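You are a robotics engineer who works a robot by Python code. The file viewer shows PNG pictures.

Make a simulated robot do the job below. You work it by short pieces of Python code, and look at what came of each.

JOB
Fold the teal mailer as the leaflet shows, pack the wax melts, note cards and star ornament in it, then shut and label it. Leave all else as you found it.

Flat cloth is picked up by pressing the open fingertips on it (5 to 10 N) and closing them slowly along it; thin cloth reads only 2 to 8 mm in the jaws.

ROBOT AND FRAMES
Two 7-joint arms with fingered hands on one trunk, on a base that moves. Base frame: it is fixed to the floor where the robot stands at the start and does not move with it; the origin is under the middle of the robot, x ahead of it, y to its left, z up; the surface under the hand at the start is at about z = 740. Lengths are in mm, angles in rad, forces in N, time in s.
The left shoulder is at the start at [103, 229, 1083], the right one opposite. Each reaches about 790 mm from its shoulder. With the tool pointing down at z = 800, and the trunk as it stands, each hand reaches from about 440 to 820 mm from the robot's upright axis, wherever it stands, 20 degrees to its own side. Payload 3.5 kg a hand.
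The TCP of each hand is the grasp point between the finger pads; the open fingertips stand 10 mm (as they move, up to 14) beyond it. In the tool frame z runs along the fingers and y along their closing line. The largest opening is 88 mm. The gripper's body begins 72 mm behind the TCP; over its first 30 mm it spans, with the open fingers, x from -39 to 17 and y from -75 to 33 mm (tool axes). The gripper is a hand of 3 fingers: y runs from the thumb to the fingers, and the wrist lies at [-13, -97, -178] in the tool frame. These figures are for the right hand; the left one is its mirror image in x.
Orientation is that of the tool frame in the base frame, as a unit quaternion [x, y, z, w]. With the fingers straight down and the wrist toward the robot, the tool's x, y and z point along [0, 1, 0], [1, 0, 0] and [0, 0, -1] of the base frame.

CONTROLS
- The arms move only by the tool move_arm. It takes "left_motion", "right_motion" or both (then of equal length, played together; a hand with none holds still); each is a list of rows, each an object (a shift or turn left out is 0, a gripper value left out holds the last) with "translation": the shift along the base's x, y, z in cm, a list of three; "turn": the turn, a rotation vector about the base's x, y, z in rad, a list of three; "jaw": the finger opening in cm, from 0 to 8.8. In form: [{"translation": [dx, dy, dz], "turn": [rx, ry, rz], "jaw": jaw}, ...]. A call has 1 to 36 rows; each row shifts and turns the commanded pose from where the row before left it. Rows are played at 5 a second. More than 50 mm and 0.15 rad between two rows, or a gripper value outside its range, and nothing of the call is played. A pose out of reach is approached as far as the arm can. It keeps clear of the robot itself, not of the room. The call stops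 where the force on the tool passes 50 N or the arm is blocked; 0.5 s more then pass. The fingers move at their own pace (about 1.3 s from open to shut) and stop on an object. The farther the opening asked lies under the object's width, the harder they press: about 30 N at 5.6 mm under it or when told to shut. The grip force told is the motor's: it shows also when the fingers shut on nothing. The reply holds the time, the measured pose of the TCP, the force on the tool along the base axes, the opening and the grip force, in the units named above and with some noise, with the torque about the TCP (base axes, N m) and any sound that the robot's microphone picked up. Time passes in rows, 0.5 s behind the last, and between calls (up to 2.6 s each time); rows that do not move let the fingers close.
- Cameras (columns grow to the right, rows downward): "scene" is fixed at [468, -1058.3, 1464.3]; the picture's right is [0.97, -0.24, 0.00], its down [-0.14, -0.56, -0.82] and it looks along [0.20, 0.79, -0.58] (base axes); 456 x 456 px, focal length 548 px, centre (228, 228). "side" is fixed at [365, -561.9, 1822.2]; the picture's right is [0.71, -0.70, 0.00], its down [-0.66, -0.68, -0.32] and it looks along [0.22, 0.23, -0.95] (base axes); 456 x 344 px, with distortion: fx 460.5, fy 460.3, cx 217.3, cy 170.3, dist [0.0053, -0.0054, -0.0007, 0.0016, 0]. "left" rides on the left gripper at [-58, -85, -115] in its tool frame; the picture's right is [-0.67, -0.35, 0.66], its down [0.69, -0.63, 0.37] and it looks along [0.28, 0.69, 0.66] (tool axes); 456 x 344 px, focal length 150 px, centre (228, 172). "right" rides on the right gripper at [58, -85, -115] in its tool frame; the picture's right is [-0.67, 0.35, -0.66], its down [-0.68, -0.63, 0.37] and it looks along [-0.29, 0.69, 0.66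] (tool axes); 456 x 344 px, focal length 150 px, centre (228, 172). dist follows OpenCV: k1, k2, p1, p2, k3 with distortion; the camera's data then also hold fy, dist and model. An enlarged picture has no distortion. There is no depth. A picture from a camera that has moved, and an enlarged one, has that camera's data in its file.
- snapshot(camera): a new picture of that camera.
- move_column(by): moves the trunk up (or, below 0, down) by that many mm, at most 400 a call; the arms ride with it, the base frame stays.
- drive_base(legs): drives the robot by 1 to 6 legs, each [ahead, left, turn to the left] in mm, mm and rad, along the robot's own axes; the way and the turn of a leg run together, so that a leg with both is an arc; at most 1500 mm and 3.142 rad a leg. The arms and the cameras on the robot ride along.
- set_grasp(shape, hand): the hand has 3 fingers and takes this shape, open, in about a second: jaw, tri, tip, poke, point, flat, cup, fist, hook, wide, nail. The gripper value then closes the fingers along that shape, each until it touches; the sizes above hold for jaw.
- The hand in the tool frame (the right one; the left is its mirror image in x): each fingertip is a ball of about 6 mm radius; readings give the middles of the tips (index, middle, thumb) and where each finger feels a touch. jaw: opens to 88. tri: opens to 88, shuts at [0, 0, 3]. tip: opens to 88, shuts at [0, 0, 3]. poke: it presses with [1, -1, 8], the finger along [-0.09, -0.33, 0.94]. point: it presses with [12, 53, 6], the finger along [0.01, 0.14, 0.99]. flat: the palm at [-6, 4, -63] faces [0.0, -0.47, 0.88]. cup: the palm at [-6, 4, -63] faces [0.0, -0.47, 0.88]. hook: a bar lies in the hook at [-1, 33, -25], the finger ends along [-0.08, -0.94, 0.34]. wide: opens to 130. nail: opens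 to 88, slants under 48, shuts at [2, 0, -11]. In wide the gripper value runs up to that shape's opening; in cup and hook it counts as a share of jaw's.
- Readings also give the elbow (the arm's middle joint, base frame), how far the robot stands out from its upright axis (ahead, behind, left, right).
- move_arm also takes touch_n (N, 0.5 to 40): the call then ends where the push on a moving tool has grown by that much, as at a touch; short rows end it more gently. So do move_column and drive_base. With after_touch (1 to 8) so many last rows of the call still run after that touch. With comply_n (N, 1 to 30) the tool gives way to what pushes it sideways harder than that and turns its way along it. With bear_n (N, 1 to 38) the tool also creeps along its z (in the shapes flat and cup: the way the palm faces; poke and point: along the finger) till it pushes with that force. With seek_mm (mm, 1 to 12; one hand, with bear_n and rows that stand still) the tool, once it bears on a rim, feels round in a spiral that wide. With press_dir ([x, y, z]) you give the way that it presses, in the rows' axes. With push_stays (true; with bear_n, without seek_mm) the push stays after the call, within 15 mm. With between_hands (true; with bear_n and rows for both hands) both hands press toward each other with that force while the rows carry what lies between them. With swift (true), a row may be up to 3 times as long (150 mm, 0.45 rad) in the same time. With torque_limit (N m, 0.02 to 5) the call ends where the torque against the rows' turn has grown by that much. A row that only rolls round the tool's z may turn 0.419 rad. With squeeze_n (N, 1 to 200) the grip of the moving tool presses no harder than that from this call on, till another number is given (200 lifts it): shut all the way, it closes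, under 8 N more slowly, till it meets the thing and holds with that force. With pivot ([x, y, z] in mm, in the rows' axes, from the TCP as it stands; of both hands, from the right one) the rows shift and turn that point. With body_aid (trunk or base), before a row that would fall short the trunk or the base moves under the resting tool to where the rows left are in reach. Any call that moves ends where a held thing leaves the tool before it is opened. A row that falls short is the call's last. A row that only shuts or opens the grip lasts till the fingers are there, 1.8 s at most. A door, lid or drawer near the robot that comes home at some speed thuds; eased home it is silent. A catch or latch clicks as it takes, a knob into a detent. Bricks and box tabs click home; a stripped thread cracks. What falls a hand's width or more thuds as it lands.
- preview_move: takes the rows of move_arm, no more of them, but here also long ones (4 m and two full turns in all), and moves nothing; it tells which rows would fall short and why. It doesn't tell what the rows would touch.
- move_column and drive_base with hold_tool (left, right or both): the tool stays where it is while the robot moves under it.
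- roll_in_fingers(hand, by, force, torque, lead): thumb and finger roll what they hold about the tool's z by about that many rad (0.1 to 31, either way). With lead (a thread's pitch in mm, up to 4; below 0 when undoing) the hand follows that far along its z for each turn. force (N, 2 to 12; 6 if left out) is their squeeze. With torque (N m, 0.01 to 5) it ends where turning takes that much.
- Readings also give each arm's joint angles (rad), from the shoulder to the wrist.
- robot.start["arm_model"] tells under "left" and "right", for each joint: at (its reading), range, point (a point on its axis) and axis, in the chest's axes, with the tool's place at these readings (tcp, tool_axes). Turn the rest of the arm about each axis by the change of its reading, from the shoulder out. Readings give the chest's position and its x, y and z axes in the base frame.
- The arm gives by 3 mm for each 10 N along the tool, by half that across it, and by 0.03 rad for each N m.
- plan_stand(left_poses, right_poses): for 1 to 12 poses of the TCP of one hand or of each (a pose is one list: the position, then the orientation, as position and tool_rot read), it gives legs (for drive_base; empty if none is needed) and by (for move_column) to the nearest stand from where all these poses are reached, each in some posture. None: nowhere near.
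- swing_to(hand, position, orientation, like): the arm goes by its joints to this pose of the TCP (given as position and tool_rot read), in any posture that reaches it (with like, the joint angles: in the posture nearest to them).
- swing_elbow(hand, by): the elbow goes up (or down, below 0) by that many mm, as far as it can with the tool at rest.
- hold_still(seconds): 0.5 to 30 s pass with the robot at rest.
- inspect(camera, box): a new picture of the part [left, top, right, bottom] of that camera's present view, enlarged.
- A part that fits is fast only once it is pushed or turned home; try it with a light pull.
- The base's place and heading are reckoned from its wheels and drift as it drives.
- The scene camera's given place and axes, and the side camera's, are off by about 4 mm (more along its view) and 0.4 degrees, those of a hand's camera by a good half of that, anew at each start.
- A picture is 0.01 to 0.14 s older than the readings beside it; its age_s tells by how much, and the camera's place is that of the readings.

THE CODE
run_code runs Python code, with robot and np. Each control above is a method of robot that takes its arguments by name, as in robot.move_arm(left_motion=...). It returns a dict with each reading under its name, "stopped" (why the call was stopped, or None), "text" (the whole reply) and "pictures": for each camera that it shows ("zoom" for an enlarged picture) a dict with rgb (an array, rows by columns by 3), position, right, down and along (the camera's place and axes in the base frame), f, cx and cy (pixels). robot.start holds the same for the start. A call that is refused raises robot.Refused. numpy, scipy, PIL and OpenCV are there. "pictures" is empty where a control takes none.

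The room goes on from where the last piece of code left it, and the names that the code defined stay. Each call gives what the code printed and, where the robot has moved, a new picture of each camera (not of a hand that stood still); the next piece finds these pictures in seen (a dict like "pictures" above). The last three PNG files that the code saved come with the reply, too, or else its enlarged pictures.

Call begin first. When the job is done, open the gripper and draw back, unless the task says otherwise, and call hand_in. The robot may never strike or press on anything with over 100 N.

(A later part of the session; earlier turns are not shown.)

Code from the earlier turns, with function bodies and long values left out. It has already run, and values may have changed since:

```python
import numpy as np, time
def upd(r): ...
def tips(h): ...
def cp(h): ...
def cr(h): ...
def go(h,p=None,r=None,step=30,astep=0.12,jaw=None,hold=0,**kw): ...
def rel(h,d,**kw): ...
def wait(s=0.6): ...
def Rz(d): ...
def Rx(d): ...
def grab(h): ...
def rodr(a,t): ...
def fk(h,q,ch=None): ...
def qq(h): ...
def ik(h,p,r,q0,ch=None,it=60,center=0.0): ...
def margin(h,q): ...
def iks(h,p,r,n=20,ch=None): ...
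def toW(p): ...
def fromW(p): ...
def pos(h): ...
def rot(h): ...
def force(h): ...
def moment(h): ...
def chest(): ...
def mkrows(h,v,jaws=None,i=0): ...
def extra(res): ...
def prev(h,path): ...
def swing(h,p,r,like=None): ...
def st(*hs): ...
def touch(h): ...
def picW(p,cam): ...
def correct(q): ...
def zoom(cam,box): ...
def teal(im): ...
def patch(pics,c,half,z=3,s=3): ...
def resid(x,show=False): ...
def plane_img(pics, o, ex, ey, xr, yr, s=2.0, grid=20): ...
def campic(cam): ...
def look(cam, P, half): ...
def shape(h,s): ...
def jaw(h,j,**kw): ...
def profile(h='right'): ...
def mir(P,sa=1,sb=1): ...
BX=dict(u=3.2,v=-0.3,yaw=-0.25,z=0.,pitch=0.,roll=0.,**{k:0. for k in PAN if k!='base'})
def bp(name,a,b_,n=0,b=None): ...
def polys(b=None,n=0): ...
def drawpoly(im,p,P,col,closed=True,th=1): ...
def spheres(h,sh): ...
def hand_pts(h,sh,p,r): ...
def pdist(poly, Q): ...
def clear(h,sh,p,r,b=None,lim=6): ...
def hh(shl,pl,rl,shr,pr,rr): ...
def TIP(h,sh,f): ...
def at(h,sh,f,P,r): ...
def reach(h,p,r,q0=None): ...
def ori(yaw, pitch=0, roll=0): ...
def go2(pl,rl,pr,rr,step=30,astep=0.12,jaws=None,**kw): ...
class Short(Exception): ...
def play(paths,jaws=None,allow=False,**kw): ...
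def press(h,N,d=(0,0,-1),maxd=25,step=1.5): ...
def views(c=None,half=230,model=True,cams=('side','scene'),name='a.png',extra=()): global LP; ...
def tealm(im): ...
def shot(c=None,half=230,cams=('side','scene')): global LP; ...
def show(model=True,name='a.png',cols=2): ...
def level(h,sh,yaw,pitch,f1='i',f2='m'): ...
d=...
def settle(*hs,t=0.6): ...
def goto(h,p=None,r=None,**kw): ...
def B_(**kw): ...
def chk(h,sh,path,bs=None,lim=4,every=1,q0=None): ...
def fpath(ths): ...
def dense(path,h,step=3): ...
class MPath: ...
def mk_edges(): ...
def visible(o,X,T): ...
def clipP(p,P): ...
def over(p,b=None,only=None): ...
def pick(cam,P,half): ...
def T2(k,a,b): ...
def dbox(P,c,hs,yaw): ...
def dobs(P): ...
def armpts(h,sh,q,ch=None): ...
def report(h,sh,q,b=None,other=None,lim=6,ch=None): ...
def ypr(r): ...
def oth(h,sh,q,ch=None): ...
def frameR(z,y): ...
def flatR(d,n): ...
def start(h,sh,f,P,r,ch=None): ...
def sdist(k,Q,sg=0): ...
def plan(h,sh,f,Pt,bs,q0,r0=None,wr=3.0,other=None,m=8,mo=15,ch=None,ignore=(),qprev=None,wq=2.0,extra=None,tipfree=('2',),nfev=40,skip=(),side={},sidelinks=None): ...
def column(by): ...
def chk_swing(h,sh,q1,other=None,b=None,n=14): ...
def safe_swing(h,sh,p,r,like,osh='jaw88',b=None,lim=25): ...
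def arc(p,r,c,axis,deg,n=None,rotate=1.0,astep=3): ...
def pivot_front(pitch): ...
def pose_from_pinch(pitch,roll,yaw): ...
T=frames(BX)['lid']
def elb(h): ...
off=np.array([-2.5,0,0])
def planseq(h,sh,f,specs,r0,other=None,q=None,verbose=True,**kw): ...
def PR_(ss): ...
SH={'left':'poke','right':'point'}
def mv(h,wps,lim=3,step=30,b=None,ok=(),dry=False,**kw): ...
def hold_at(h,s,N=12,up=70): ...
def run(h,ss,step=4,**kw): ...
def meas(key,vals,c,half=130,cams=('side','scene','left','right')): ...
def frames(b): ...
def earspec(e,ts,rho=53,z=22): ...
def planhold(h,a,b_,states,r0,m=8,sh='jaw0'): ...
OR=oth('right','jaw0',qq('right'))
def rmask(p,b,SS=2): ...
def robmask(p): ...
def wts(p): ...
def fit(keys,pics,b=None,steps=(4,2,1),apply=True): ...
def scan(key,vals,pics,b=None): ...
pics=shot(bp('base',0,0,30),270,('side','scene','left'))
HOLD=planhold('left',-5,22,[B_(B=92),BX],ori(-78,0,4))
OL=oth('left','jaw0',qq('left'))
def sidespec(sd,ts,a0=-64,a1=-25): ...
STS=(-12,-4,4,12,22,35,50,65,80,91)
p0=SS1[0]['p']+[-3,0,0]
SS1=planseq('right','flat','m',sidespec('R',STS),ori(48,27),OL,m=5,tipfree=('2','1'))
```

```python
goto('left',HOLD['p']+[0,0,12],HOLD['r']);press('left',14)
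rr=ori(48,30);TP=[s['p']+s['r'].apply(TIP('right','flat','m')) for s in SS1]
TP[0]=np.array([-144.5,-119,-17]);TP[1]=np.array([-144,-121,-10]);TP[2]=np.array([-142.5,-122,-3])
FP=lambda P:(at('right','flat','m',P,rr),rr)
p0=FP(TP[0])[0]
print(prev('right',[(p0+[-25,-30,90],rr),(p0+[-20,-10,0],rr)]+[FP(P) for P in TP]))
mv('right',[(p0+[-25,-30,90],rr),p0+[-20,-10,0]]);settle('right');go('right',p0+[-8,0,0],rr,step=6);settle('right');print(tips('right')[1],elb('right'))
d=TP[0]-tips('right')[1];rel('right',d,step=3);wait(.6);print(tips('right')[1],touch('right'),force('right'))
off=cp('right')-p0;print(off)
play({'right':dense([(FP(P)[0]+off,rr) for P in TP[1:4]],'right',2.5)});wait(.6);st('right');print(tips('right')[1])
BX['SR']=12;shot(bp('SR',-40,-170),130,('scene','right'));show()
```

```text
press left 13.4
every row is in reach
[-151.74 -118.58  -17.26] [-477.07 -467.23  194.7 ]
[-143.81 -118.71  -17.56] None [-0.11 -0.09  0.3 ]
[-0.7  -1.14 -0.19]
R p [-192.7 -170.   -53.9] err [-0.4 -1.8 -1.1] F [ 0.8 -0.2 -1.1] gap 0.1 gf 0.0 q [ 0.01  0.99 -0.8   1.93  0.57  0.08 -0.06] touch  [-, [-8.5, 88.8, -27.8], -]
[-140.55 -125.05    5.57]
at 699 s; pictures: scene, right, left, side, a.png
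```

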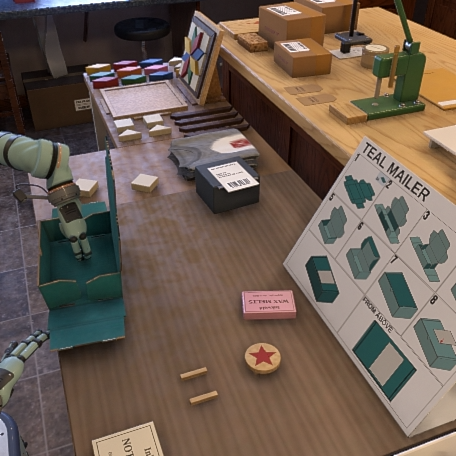

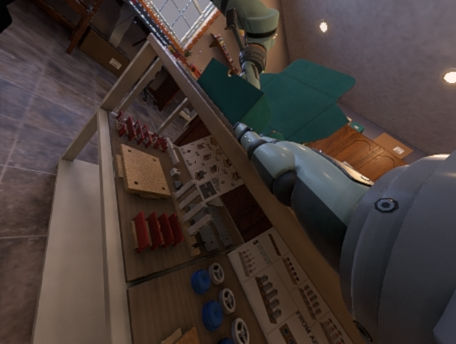

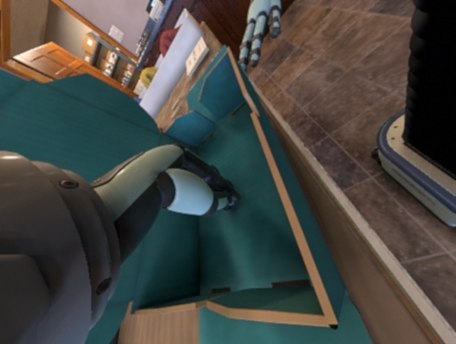

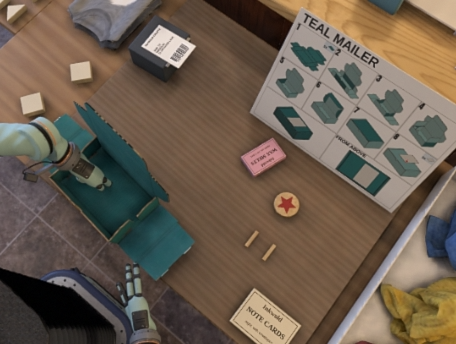

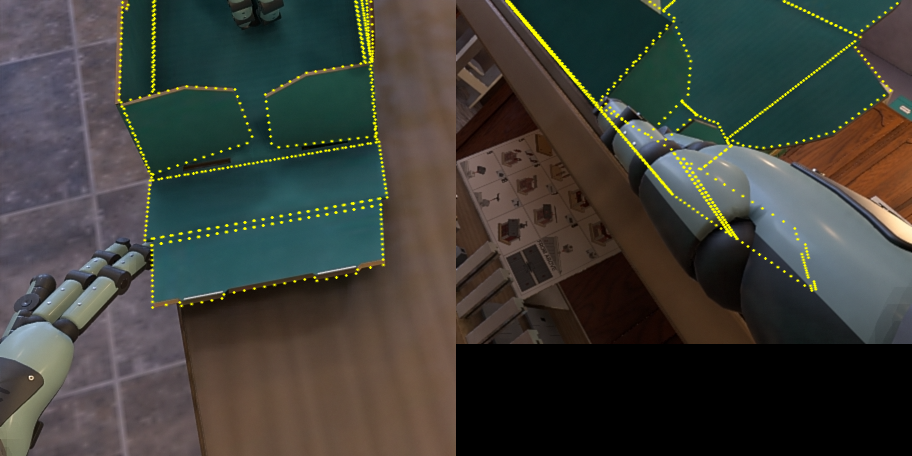

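```python
path=[(s['p']+off,s['r']) for s in SS1[4:]]
play({'right':dense(path[:3],'right',4)});wait(.6);st()
play({'right':dense(path[3:],'right',3)});wait(.6);st()
BX.update(SR=88);pics=shot(bp('SR',0,-170),150,('scene','side','right','left'));fit(['u','v','yaw','SR','PR','IR','F','B'],pics,steps=(2,1));show()
```

```text
L p [-56.7  62.1  12.4] err [ 1.9 -0.3  6.6] F [ 4.2 -0.5 12. ] gap 0.2 gf 24.7 q [ 0.73  0.61 -0.79  1.68  1.42 -1.21 -0.2 ] touch None
R p [-147.3 -164.8  -22.5] err [ 1.  -3.5 -1.3] F [-1.2 -1.8 -1.7] gap 80.5 gf 0.1 q [ 0.17  1.05 -0.86  1.93  0.59  0.08 -0.  ] touch  [[8.8, 86.5, -22.3], [-7.1, 93.9, -12.2], -]
L p [-57.6  62.3  11.7] err [ 1.  -0.1  5.9] F [ 1.1  2.4 12.4] gap 0.2 gf 24.9 q [ 0.73  0.61 -0.79  1.69  1.42 -1.21 -0.2 ] touch None
R p [-137.7 -136.1   -2.7] err [ 1.1 -3.6 -2.2] F [-2.4 -4.9 -2.3] gap 80.5 gf 0.1 q [ 0.51  1.13 -1.16  1.93  0.61  0.14  0.12] touch  [[12.0, 87.1, -19.0], -, -]
{'u': -49.0, 'v': 38.0, 'yaw': 0.9, 'SR': 91.0, 'PR': -1.0, 'IR': 0.0, 'F': 80.0, 'B': 88.0}
at 707 s; pictures: scene, right, side, a.png
```

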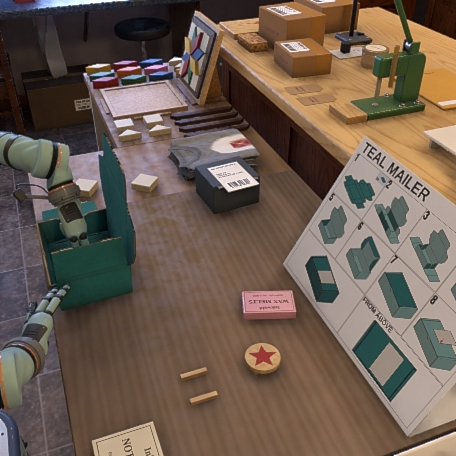

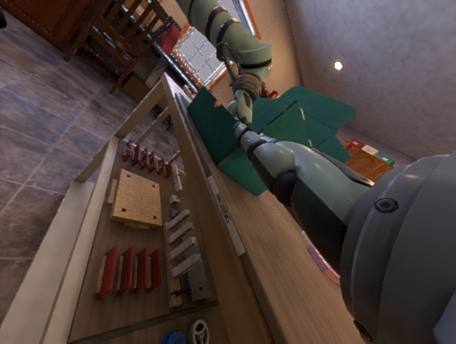

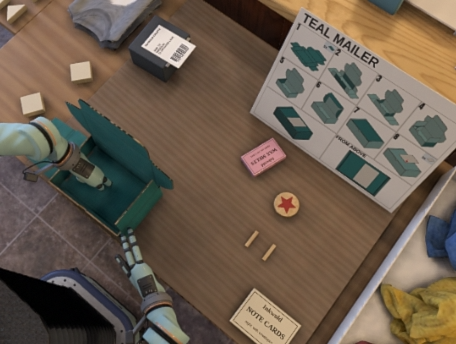

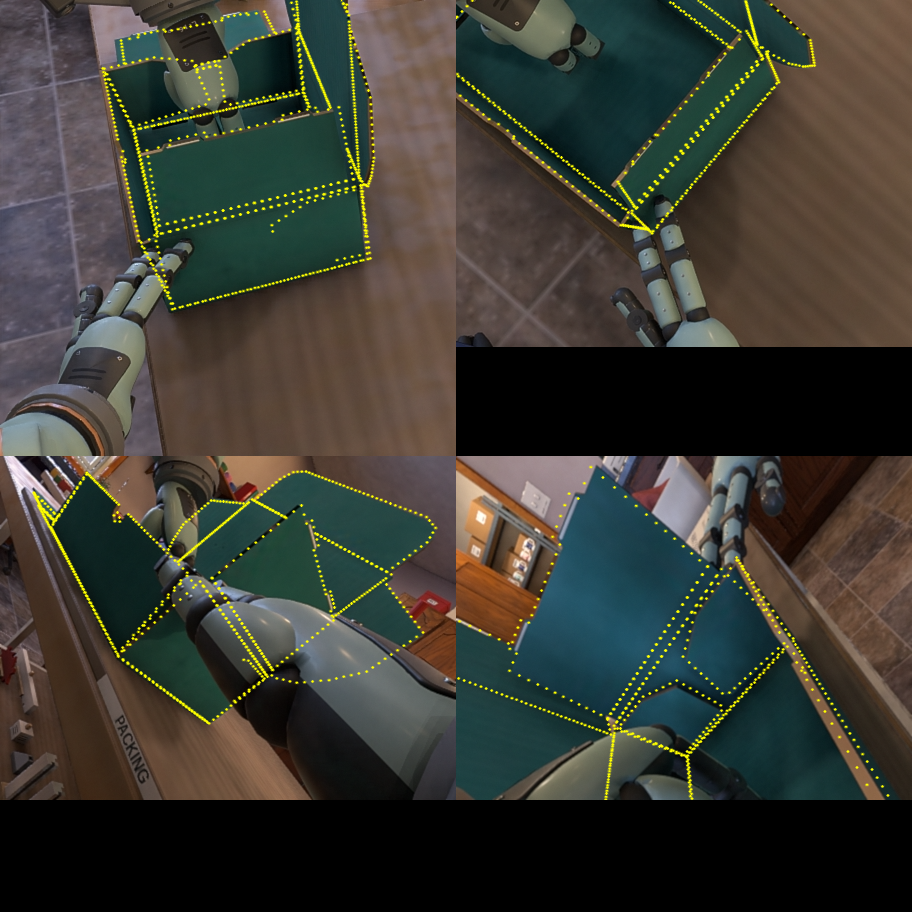

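```python
rel('right',[-8,-20,-3],step=4);rel('right',[-5,-45,-12],step=8);wait(.6);st()
mv('right',[cp('right')+[0,-60,30],([-90,-300,150],ori(70,25))],b=B_(SR=60));settle('right')
pics=shot(bp('base',0,-90,50),190,('scene','side','right','left'));scan('SR',np.arange(46,80,3),pics);fit(['u','v','yaw','SR','PR','IR','F','B','eFR','eBR'],pics,steps=(2,1));show()
```

```text
L p [-57.7  62.3  11.7] err [ 0.9 -0.2  5.9] F [ 1.7  1.  11.3] gap 0.2 gf 25.1 q [ 0.73  0.62 -0.79  1.69  1.42 -1.22 -0.2 ] touch None
R p [-150.3 -199.5  -17.7] err [ 1.5 -2.1 -2.2] F [0.  0.1 0.7] gap 80.5 gf 0.0 q [ 0.56  1.27 -1.32  1.86  0.55  0.41  0.07] touch None
{'u': -50.0, 'v': 40.0, 'yaw': 0.9, 'SR': 58.0, 'PR': 1.0, 'IR': 0.0, 'F': 81.0, 'B': 88.0, 'eFR': 93.0, 'eBR': 90.0}
at 714 s; pictures: scene, right, side, a.png
```

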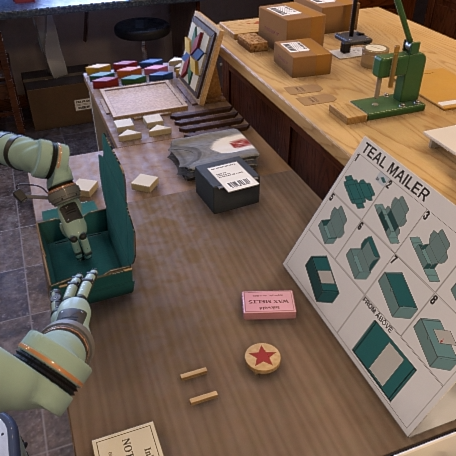

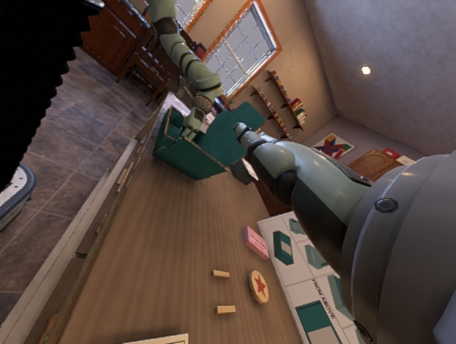

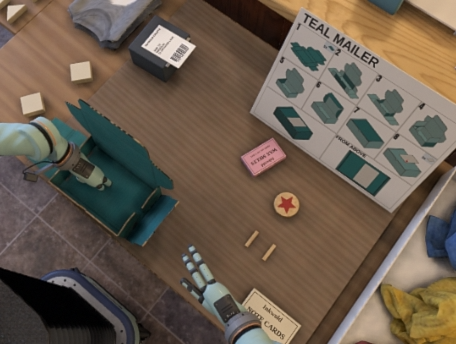

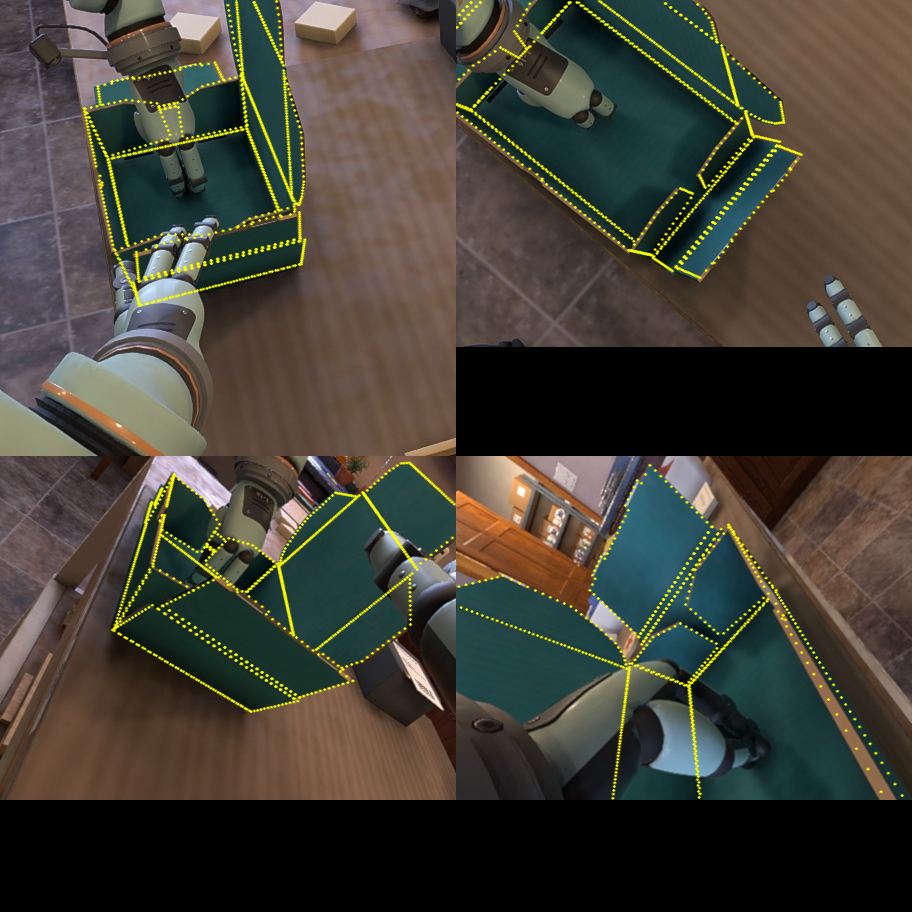

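```python
rel('left',[0,0,100],step=15);settle('left');mv('left',[([-120,270,150],ori(-55,20))]);shape('left','flat');SH['left']='flat'
shape('right','jaw');jaw('right',40,squeeze_n=15);SH['right']='jaw40';settle()
pics=shot(bp('base',0,0,30),250,('side','scene','left'));fit(['u','v','yaw','F'],pics,steps=(1,))
rr=ori(BX['yaw'],4);PR=bp('F',-66.7-50,-28,2.5)
print(reach('right',PR,rr))
mv('right',[(PR+[-20,-60,110],ori(30,8)),(PR+[0,0,50],rr)]);goto('right',PR+[0,0,45]);go('right',PR,step=8);wait(.5);f0=force('right')
jaw('right',0,squeeze_n=15);wait(.6);SH['right']='jaw0';st('right');print(force('right')-f0)
```

```text
{'u': -51.0, 'v': 38.0, 'yaw': 1.2, 'F': 82.0}
(array([ 0.84,  0.38, -1.17,  2.02,  0.82, -2.16,  2.15]), np.float64(0.0), np.float64(0.5))
R p [-120.2    8.4   53.9] err [ 2.  -0.1  2.1] F [-0.7  0.7 -0.1] gap 0.1 gf 15.1 q [ 1.62  0.43 -1.86  2.04  1.12 -1.76  2.76] touch  [[4.8, -0.3, 3.7], [-10.3, 0.3, 3.7], [-0.3, -3.4, 1.7]]
[-1.22 -0.06 -0.6 ]
at 734 s; pictures: scene, right, left, side, 1127_zoom.png, 1128_zoom.png, 1129_zoom.png
```

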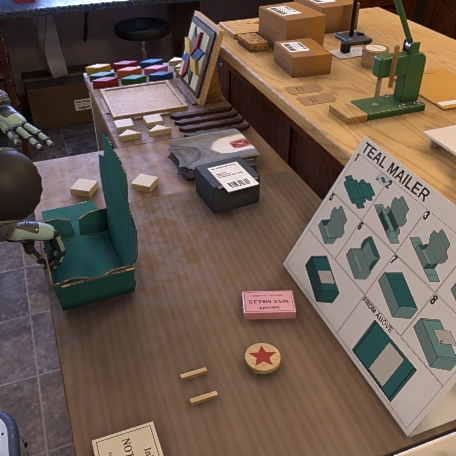

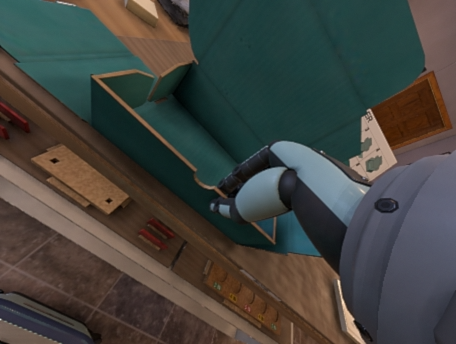

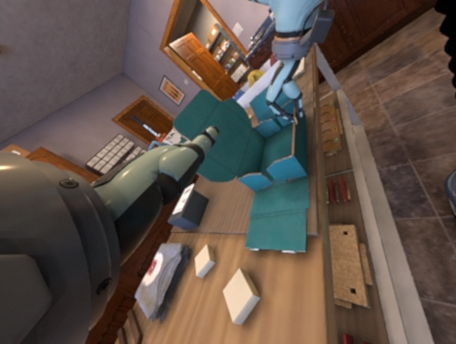

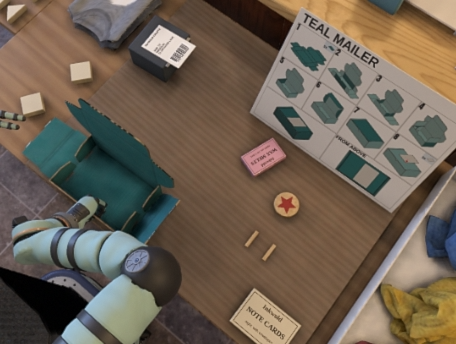

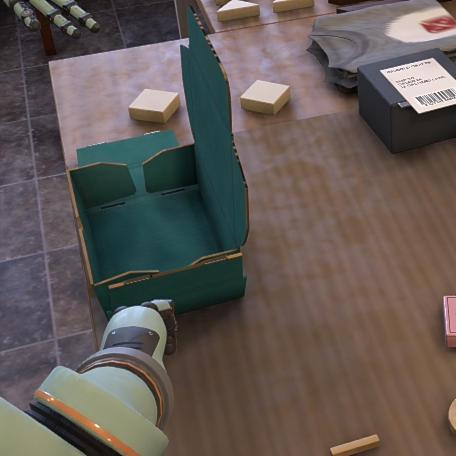

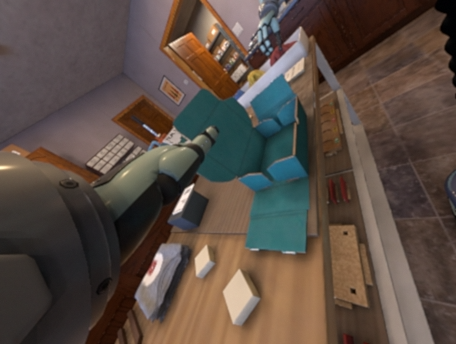

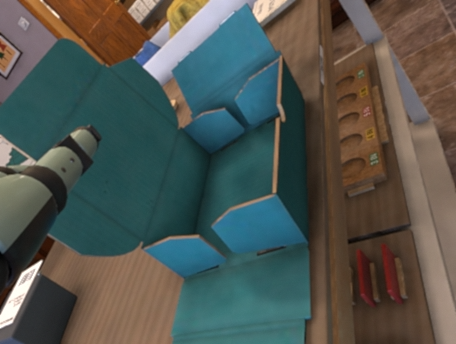

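```python
settle('right');go('right',cp('right')+[8,-36,2],Rz(-1.2)*cr('right'),step=3)
BX.update(u=BX['u']+9,v=BX['v']-36,yaw=0)
hc=bp('base',66.7,0)*[1,1,0]
play({'right':arc(cp('right'),cr('right'),hc,[0,1,0],13,astep=1.5)});wait(.6);st('right')
BFL=dict(BX)
BX.update(pitch=13,u=hc[0]-66.7*np.cos(np.radians(13)),z=66.7*np.sin(np.radians(13)))
pics=shot(bp('base',0,60,30),240,('side','scene','left'));fit(['u','v','z','yaw','pitch','roll','SL'],pics,steps=(2,1));show()
print(bp('SL',-68,165),bp('SL',-40,165),bp('IL',-61,241))
```

```text
R p [-96.3 -28.3  87. ] err [-0.1 -0.6  1.7] F [-0.1  0.3 -0.3] gap 0.1 gf 15.1 q [ 1.7   0.65 -1.78  2.03  1.31 -1.46  2.38] touch  [[2.3, 0.0, 2.7], [-9.3, 0.6, 3.0], [0.2, -3.1, 2.6]]
{'u': -43.3, 'v': 2.0, 'z': 15.0, 'yaw': 1.2, 'pitch': 15.4, 'roll': 0.3, 'SL': -1.0}
[-112.33  165.57   34.23] [-85.34 166.14  26.8 ] [-107.42  241.69   31.48]
at 741 s; pictures: scene, right, side, a.png
```

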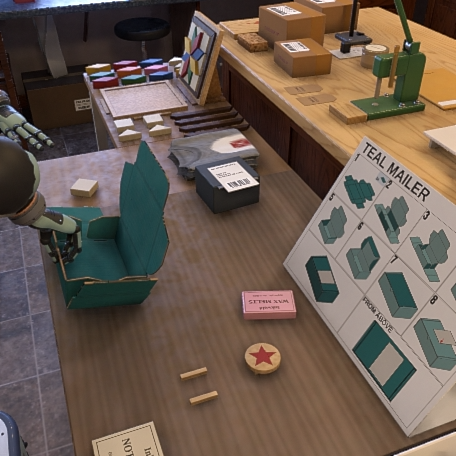

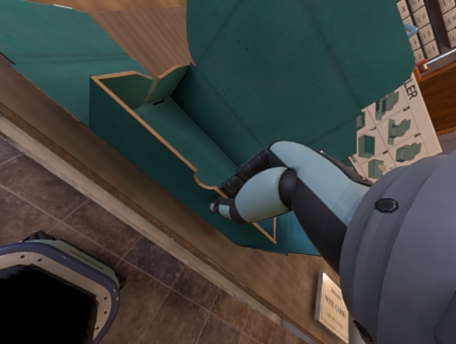

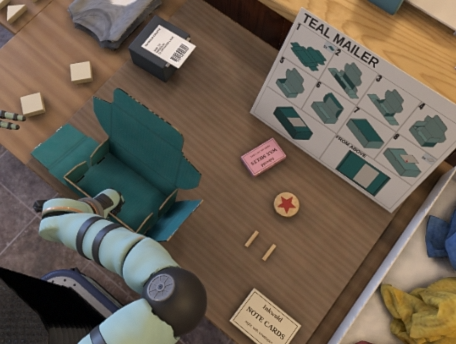

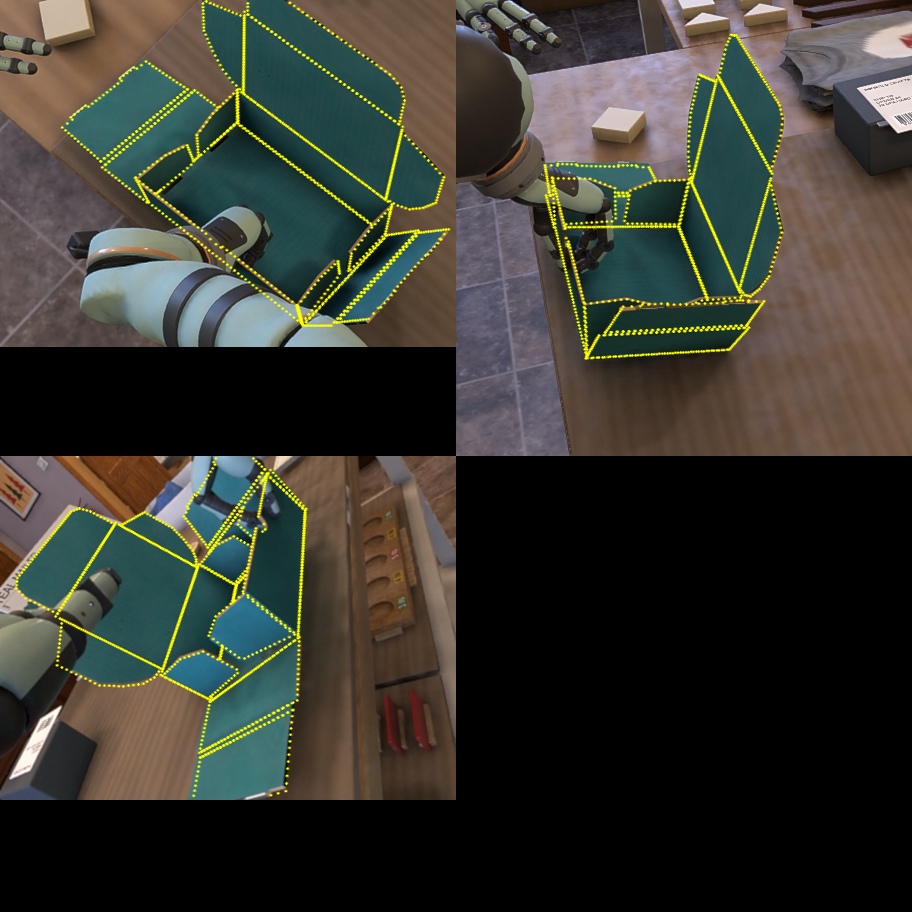

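```python
rl=ori(-58,30);Pt=np.array([-78,167,12.5]);PLs=at('left','flat','m',Pt,rl)
q,e=ik('left',PLs,rl,qq('left'),center=.3);print(q,e,report('left','flat',q,lim=15))
mv('left',[(PLs+[-70,40,70],rl),PLs+[-65,25,2]]);settle('left');mv('left',[PLs+[-65,25,1],PLs+[0,0,1]],lim=1.5,step=6);wait(.5);st('left');print(tips('left'))
play({'right':arc(cp('right'),cr('right'),hc,[0,1,0],-9,astep=1.2)});wait(.6);st()
jaw('right',40);wait(.5);SH['right']='jaw40';rel('right',[-4,0,60],step=12);settle('right')
BX.update(pitch=4,roll=3,z=9,u=-42)
pics=shot(bp('base',0,60,30),240,('side','scene','left'));fit(['u','v','z','yaw','pitch','roll','SL'],pics,steps=(2,1));show();st('left')
```

```text
[-0.    0.62 -0.2   1.65  2.01 -0.92 -1.2 ] 2.7706647961705e-09 {'SL': (2.0, 'm1'), 'PL': (0.6, 'm1'), 'IL': (-3.0, 'm0'), 'table': (2.6, 'i2')}
mv left {'IL': (-4.0, 'm0', 12, 13), 'PL': (-0.4, 'm1', 12, 13), 'SL': (1.1, 'm1', 12, 13)} every row is in reach
Traceback (most recent call last):
  File "code88", line 3, in <module>
    mv('left',[(PLs+[-70,40,70],rl),PLs+[-65,25,2]]);settle('left');mv('left',[PLs+[-65,25,1],PLs+[0,0,1]],lim=1.5,step=6);wait(.5);st('left');print(tips('left'))
                                                                    ~~^^^^^^^^^^^^^^^^^^^^^^^^^^^^^^^^^^^^^^^^^^^^^^^^^^^^
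  File "code65", line 15, in mv
    if bad or 'every row' not in pv: print('mv',h,bad,pv[:300]);raise Short('transit unsafe')
                                                                ^^^^^^^^^^^^^^^^^^^^^^^^^^^^^
Short: transit unsafe
at 743 s; pictures: scene, left, side
```

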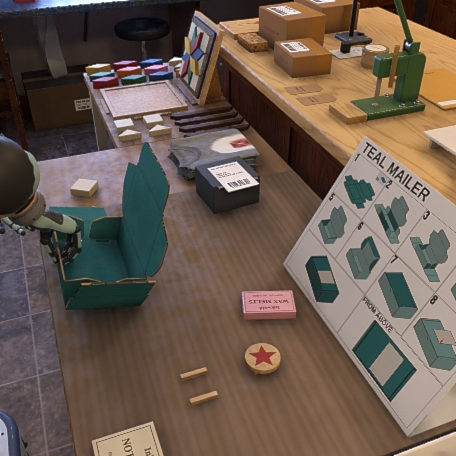

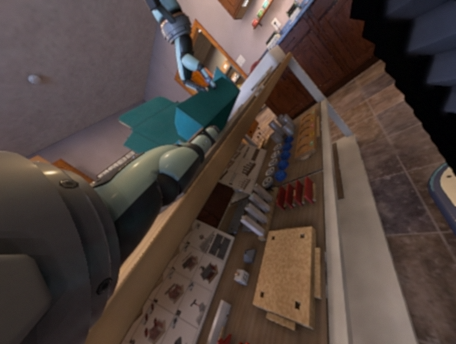

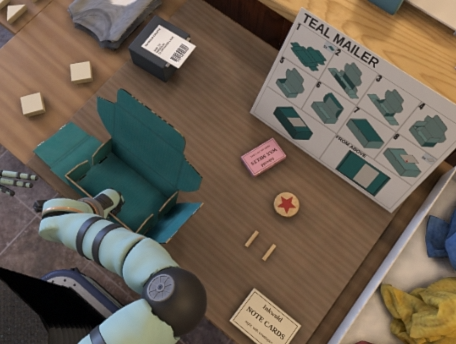

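```python
PLs=PLs+[-6,0,0]
mv('left',[PLs+[-60,25,1],PLs+[0,0,0.5]],lim=1.5,step=6,ok=('IL','PL','SL'));wait(.5);st('left');print(tips('left'))
play({'right':arc(cp('right'),cr('right'),hc,[0,1,0],-6,astep=1.2)});wait(.6);st()
jaw('right',40);wait(.5);SH['right']='jaw40';rel('right',[-4,0,60],step=12);settle('right')
BX.update(pitch=7,roll=3,z=12,u=-42)
pics=shot(bp('base',0,60,30),240,('side','scene','left'));fit(['u','v','z','yaw','pitch','roll','SL'],pics,steps=(2,1));show();st('left')
```

```text
L p [-126.6  219.9  -42.6] err [ 1.3 -0.3  2.4] F [-0.5  0.1  0.8] gap 0.1 gf 0.0 q [-0.03  0.6  -0.16  1.69  1.98 -0.95 -1.17] touch None
[[-103.26  165.03   10.75]
 [ -81.43  166.65   15.68]
 [-144.    183.67   15.86]]
L p [-126.5  220.   -42.7] err [ 1.4 -0.3  2.3] F [-0.6  1.3 -1.3] gap 0.1 gf 0.0 q [-0.03  0.6  -0.16  1.68  1.98 -0.95 -1.17] touch  [-, [9.6, 66.7, -48.3], -]
R p [-106.4  -27.4   74.6] err [-2.   0.2  2.4] F [ 0.5 -1.5  0.1] gap 0.1 gf 14.5 q [ 1.67  0.6  -1.83  2.08  1.19 -1.57  2.56] touch  [[5.0, -0.6, 2.9], [-8.5, -0.4, 3.3], [-0.1, -2.8, 2.0]]
{'u': -40.0, 'v': 2.0, 'z': 12.0, 'yaw': -0.9, 'pitch': 12.7, 'roll': 0.6, 'SL': -1.0}
L p [-127.1  218.7  -43.6] err [ 0.7 -1.5  1.4] F [-0.4  0.3 -0.9] gap 0.1 gf 0.1 q [-0.03  0.6  -0.16  1.68  1.98 -0.95 -1.17] touch None
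at 753 s; pictures: scene, right, left, side, a.png
```

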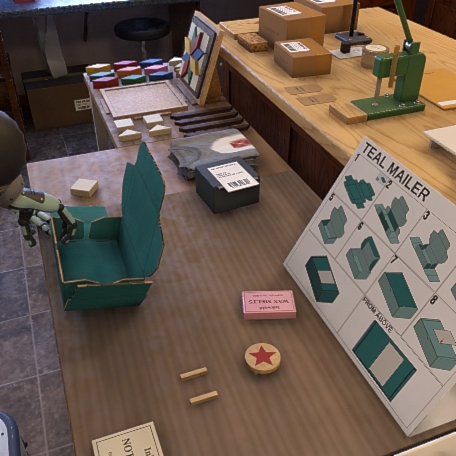

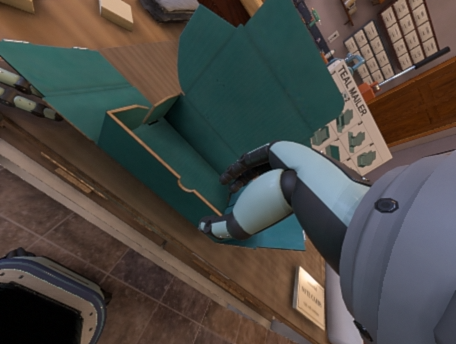

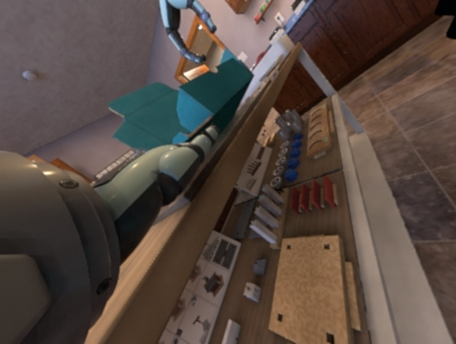

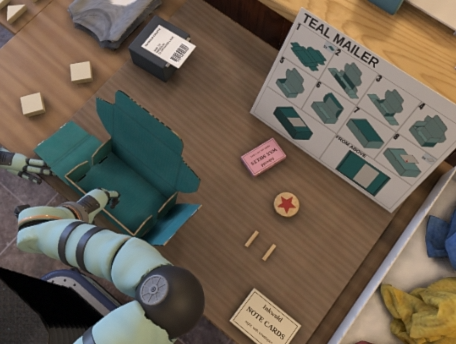

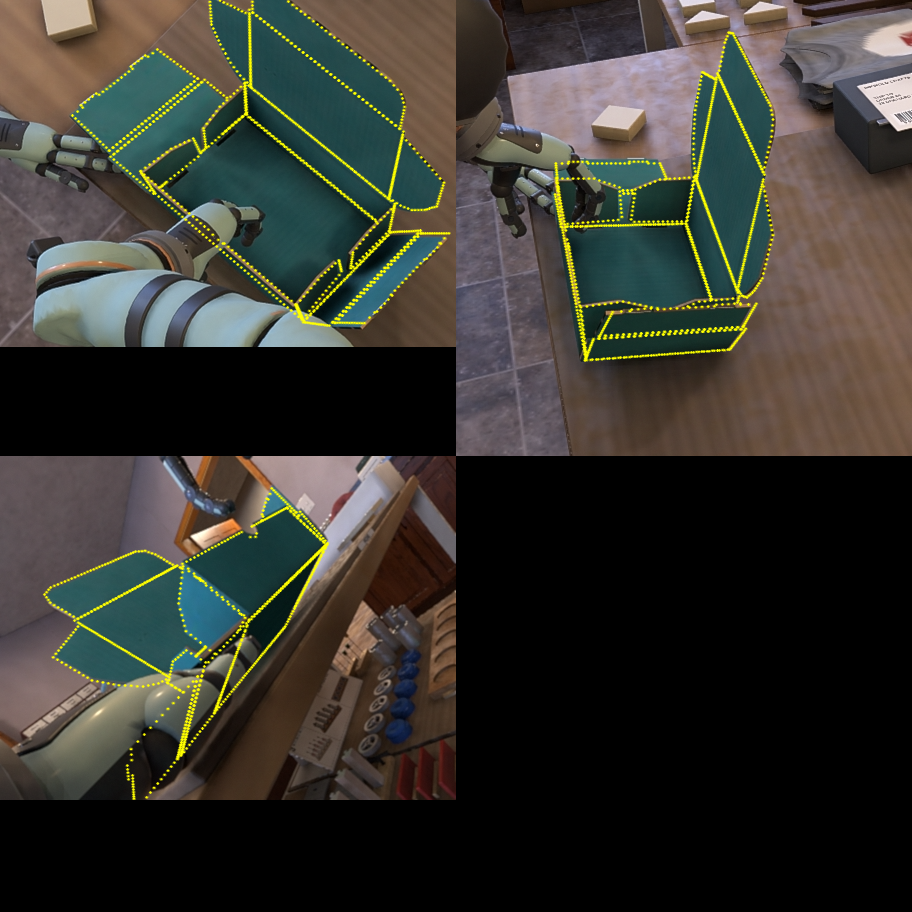

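```python
hc=bp('base',66.7,0);BT=dict(BX)
BX.update(u=hc[0]-66.7,z=0,pitch=0,roll=0,SL=24)
rel('right',[0,0,15]);jaw('right',0,squeeze_n=25);SH['right']='jaw0'
HOLD=planhold('right',-8,5,[B_(B=92),BX],ori(62,0,-4))
mv('right',[(HOLD['p']+[-10,-10,120],HOLD['r']),HOLD['p']+[0,0,32]],b=BT);settle('right');wait(.4);f0=force('right')
go('right',HOLD['p']+[0,0,5],HOLD['r'],step=2.5);wait(.5)
for k in range(8):
    f=(force('right')-f0)[2]
    if f>13: break
    rel('right',[0,0,-min(2.5,max(.8,(14-f)*0.4))]);wait(.5)
st();pics=shot(bp('base',0,60,30),240,('side','scene','right'));scan('SL',np.arange(12,36,3),pics);fit(['u','v','yaw','SL','F','B'],pics,steps=(2,1));show()
OR=oth('right','jaw0',qq('right'));T=frames(BX)['SL'];print((tips('left')-T[1])@T[0])
STS=(30,40,52,65,80,90)
SS2=planseq('left','flat','m',[(bp('SL',np.interp(t,[30,55],[-32,-5]),107.7+56,-8,B_(SL=t)),B_(SL=t)) for t in STS],lambda b:ori(np.interp(b['SL'],[30,70],[-58,-72]),30),OR,m=5,q=qq('left'),tipfree=('2','1'))
```

```text
hold [62.  0. -4.] [ 1.18  0.67 -1.41  1.68  1.07 -0.8   0.58] [{'base': (0.3, 'i2'), 'table': (2.9, 'i2')}, {'base': (0.3, 'i2'), 'table': (2.9, 'i2')}]
Traceback (most recent call last):
  File "code90", line 5, in <module>
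    mv('right',[(HOLD['p']+[-10,-10,120],HOLD['r']),HOLD['p']+[0,0,32]],b=BT);settle('right');wait(.4);f0=force('right')
                                                                                              ~~~~^^^^
  File "code10", line 43, in wait
    def wait(s=0.6): return upd(robot.hold_still(seconds=s))
                                ~~~~~~~~~~~~~~~~^^^^^^^^^^^
Refused: 0.4 is not a number from 0.5 to 30
at 760 s; pictures: scene, right, side
```

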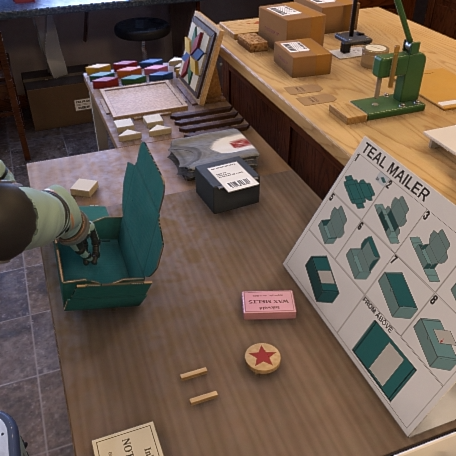

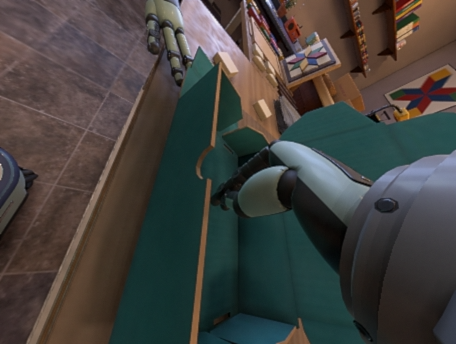

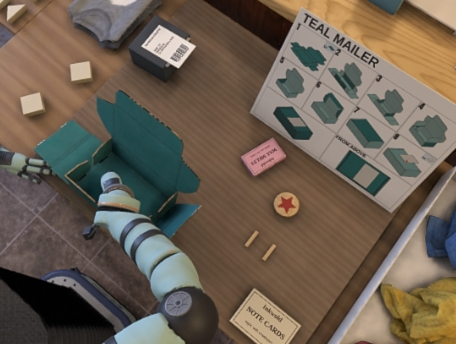

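```python
def wait(s=0.6): return upd(robot.hold_still(seconds=max(0.5,s)))
wait();f0=force('right')
go('right',HOLD['p']+[0,0,5],HOLD['r'],step=2.5);wait(.5)
for k in range(8):
    f=(force('right')-f0)[2]
    if f>13: break
    rel('right',[0,0,-min(2.5,max(.8,(14-f)*0.4))]);wait(.5)
st();pics=shot(bp('base',0,60,30),240,('side','scene','right'));scan('SL',np.arange(12,36,3),pics);fit(['u','v','yaw','SL','F','B'],pics,steps=(2,1));show()
OR=oth('right','jaw0',qq('right'));T=frames(BX)['SL'];print((tips('left')-T[1])@T[0])
STS=(30,40,52,65,80,90)
SS2=planseq('left','flat','m',[(bp('SL',np.interp(t,[30,55],[-32,-5]),107.7+56,-8,B_(SL=t)),B_(SL=t)) for t in STS],lambda b:ori(np.interp(b['SL'],[30,70],[-58,-72]),30),OR,m=5,q=qq('left'),tipfree=('2','1'))
```

```text
L p [-126.7  218.4  -42.8] err [ 1.2 -1.9  2.2] F [ 0.5  0.4 -1. ] gap 0.1 gf 0.0 q [-0.03  0.6  -0.16  1.68  1.98 -0.95 -1.17] touch  [-, [4.8, 93.2, -22.0], -]
R p [-46.9   0.9   8.2] err [0.8 0.4 5.1] F [ 1.9  1.4 14.3] gap 0.0 gf 25.0 q [ 1.46  0.64 -1.79  1.66  0.9  -0.54  0.9 ] touch  [[6.0, -5.5, 1.5], -, -]
{'u': -42.6, 'v': -2.0, 'yaw': -2.4, 'SL': 21.0, 'F': 82.0, 'B': 88.0}
[[ -66.98  163.01  -10.77]
 [ -45.42  166.2    -5.73]
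 [-108.95  179.84  -12.36]]
[-68. 160.  22.] [-58.  30.   0.] mg 0.86 c 0.0 {'SL': (0.7, 'm2'), 'PL': (1.6, 'm2'), 'IL': (2.4, 'm1')}
[-57. 155.  31.] [-61.  30.   2.] mg 0.88 c 0.0 {'SL': (0.7, 'm2'), 'PL': (2.9, 'm2')}
[-45. 147.  41.] [-64.  30.   2.] mg 0.85 c 0.1 {'SL': (0.7, 'm2')}
[-42. 137.  49.] [-68.  30.   1.] mg 0.8 c 0.1 {'SL': (0.7, 'm2')}
[-42. 124.  56.] [-71.  30.   1.] mg 0.78 c 0.0 {'SL': (0.7, 'm2')}
[-43. 115.  58.] [-72.  30.   1.] mg 0.77 c 0.0 {'SL': (0.7, 'm2')}
at 772 s; pictures: scene, right, side, a.png
```

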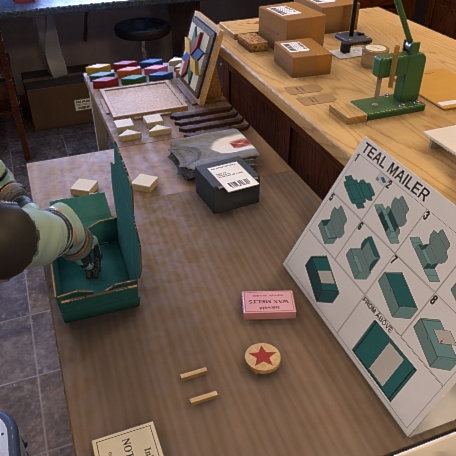

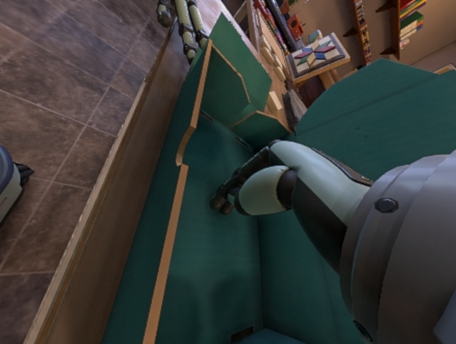

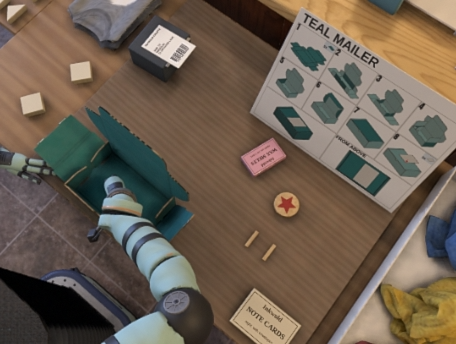

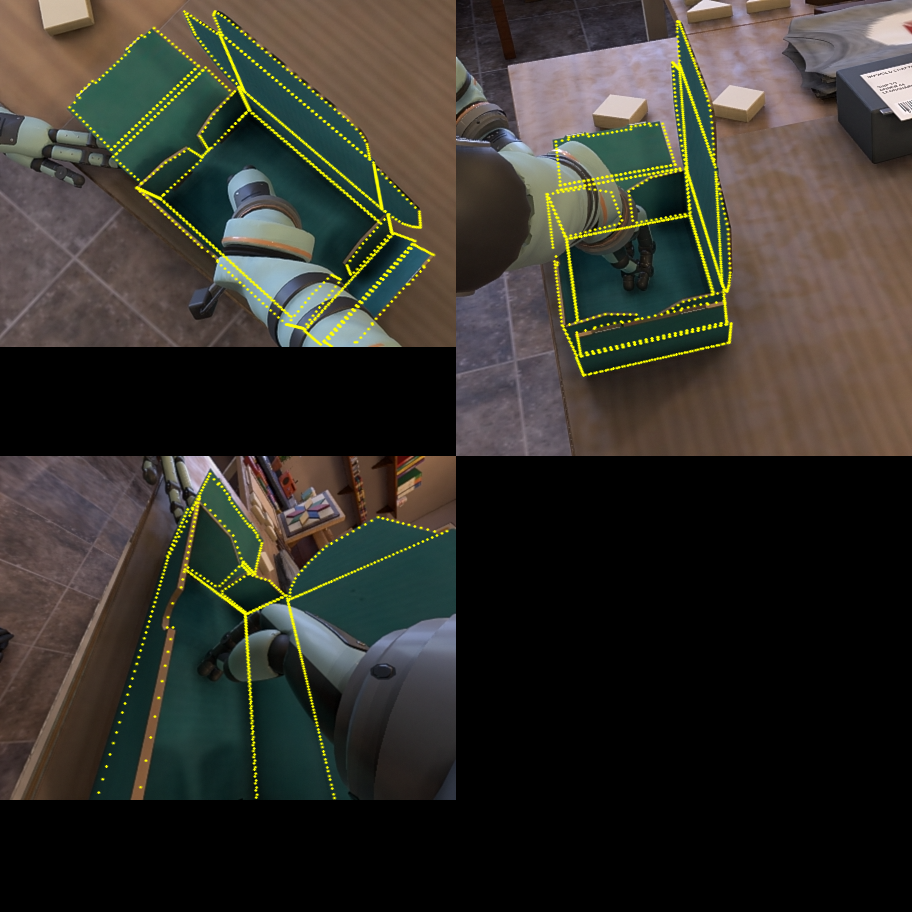

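```python
settle('left');run('left',SS2[:3],3);wait(.6);st()
run('left',SS2[3:],3);wait(.6);st()
BX.update(SL=88);pics=shot(bp('base',0,90,60),170,('side','scene','right','left'));fit(['u','v','yaw','SL','F','B'],pics,steps=(2,1));show()
```

```text
L p [-79.3 207.1 -18. ] err [ 1.9  1.3 -0.8] F [0.  2.7 0.2] gap 0.1 gf 0.1 q [ 0.16  0.63 -0.21  1.58  2.04 -1.05 -1.13] touch  [-, [6.6, 97.6, -18.7], -]
R p [-46.9   0.9   8.1] err [0.8 0.4 5. ] F [ 2.   0.6 12.7] gap 0.0 gf 25.2 q [ 1.46  0.64 -1.79  1.66  0.89 -0.54  0.9 ] touch  [[5.5, -6.1, -0.2], -, -]
L p [-70.3 179.    2.5] err [1.3 1.7 2.3] F [1.1 1.5 1.1] gap 0.1 gf 0.0 q [ 0.28  0.64 -0.28  1.54  2.11 -1.16 -1.08] touch  [-, [6.6, 95.0, -15.8], -]
R p [-47.    0.8   8.1] err [0.7 0.3 5. ] F [ 1.9  1.1 13.7] gap 0.0 gf 24.9 q [ 1.46  0.64 -1.79  1.66  0.89 -0.54  0.9 ] touch  [[6.3, -5.8, -0.4], -, -]
{'u': -42.6, 'v': -2.0, 'yaw': -2.1, 'SL': 89.0, 'F': 82.0, 'B': 88.0}
at 782 s; pictures: scene, left, side, a.png
```

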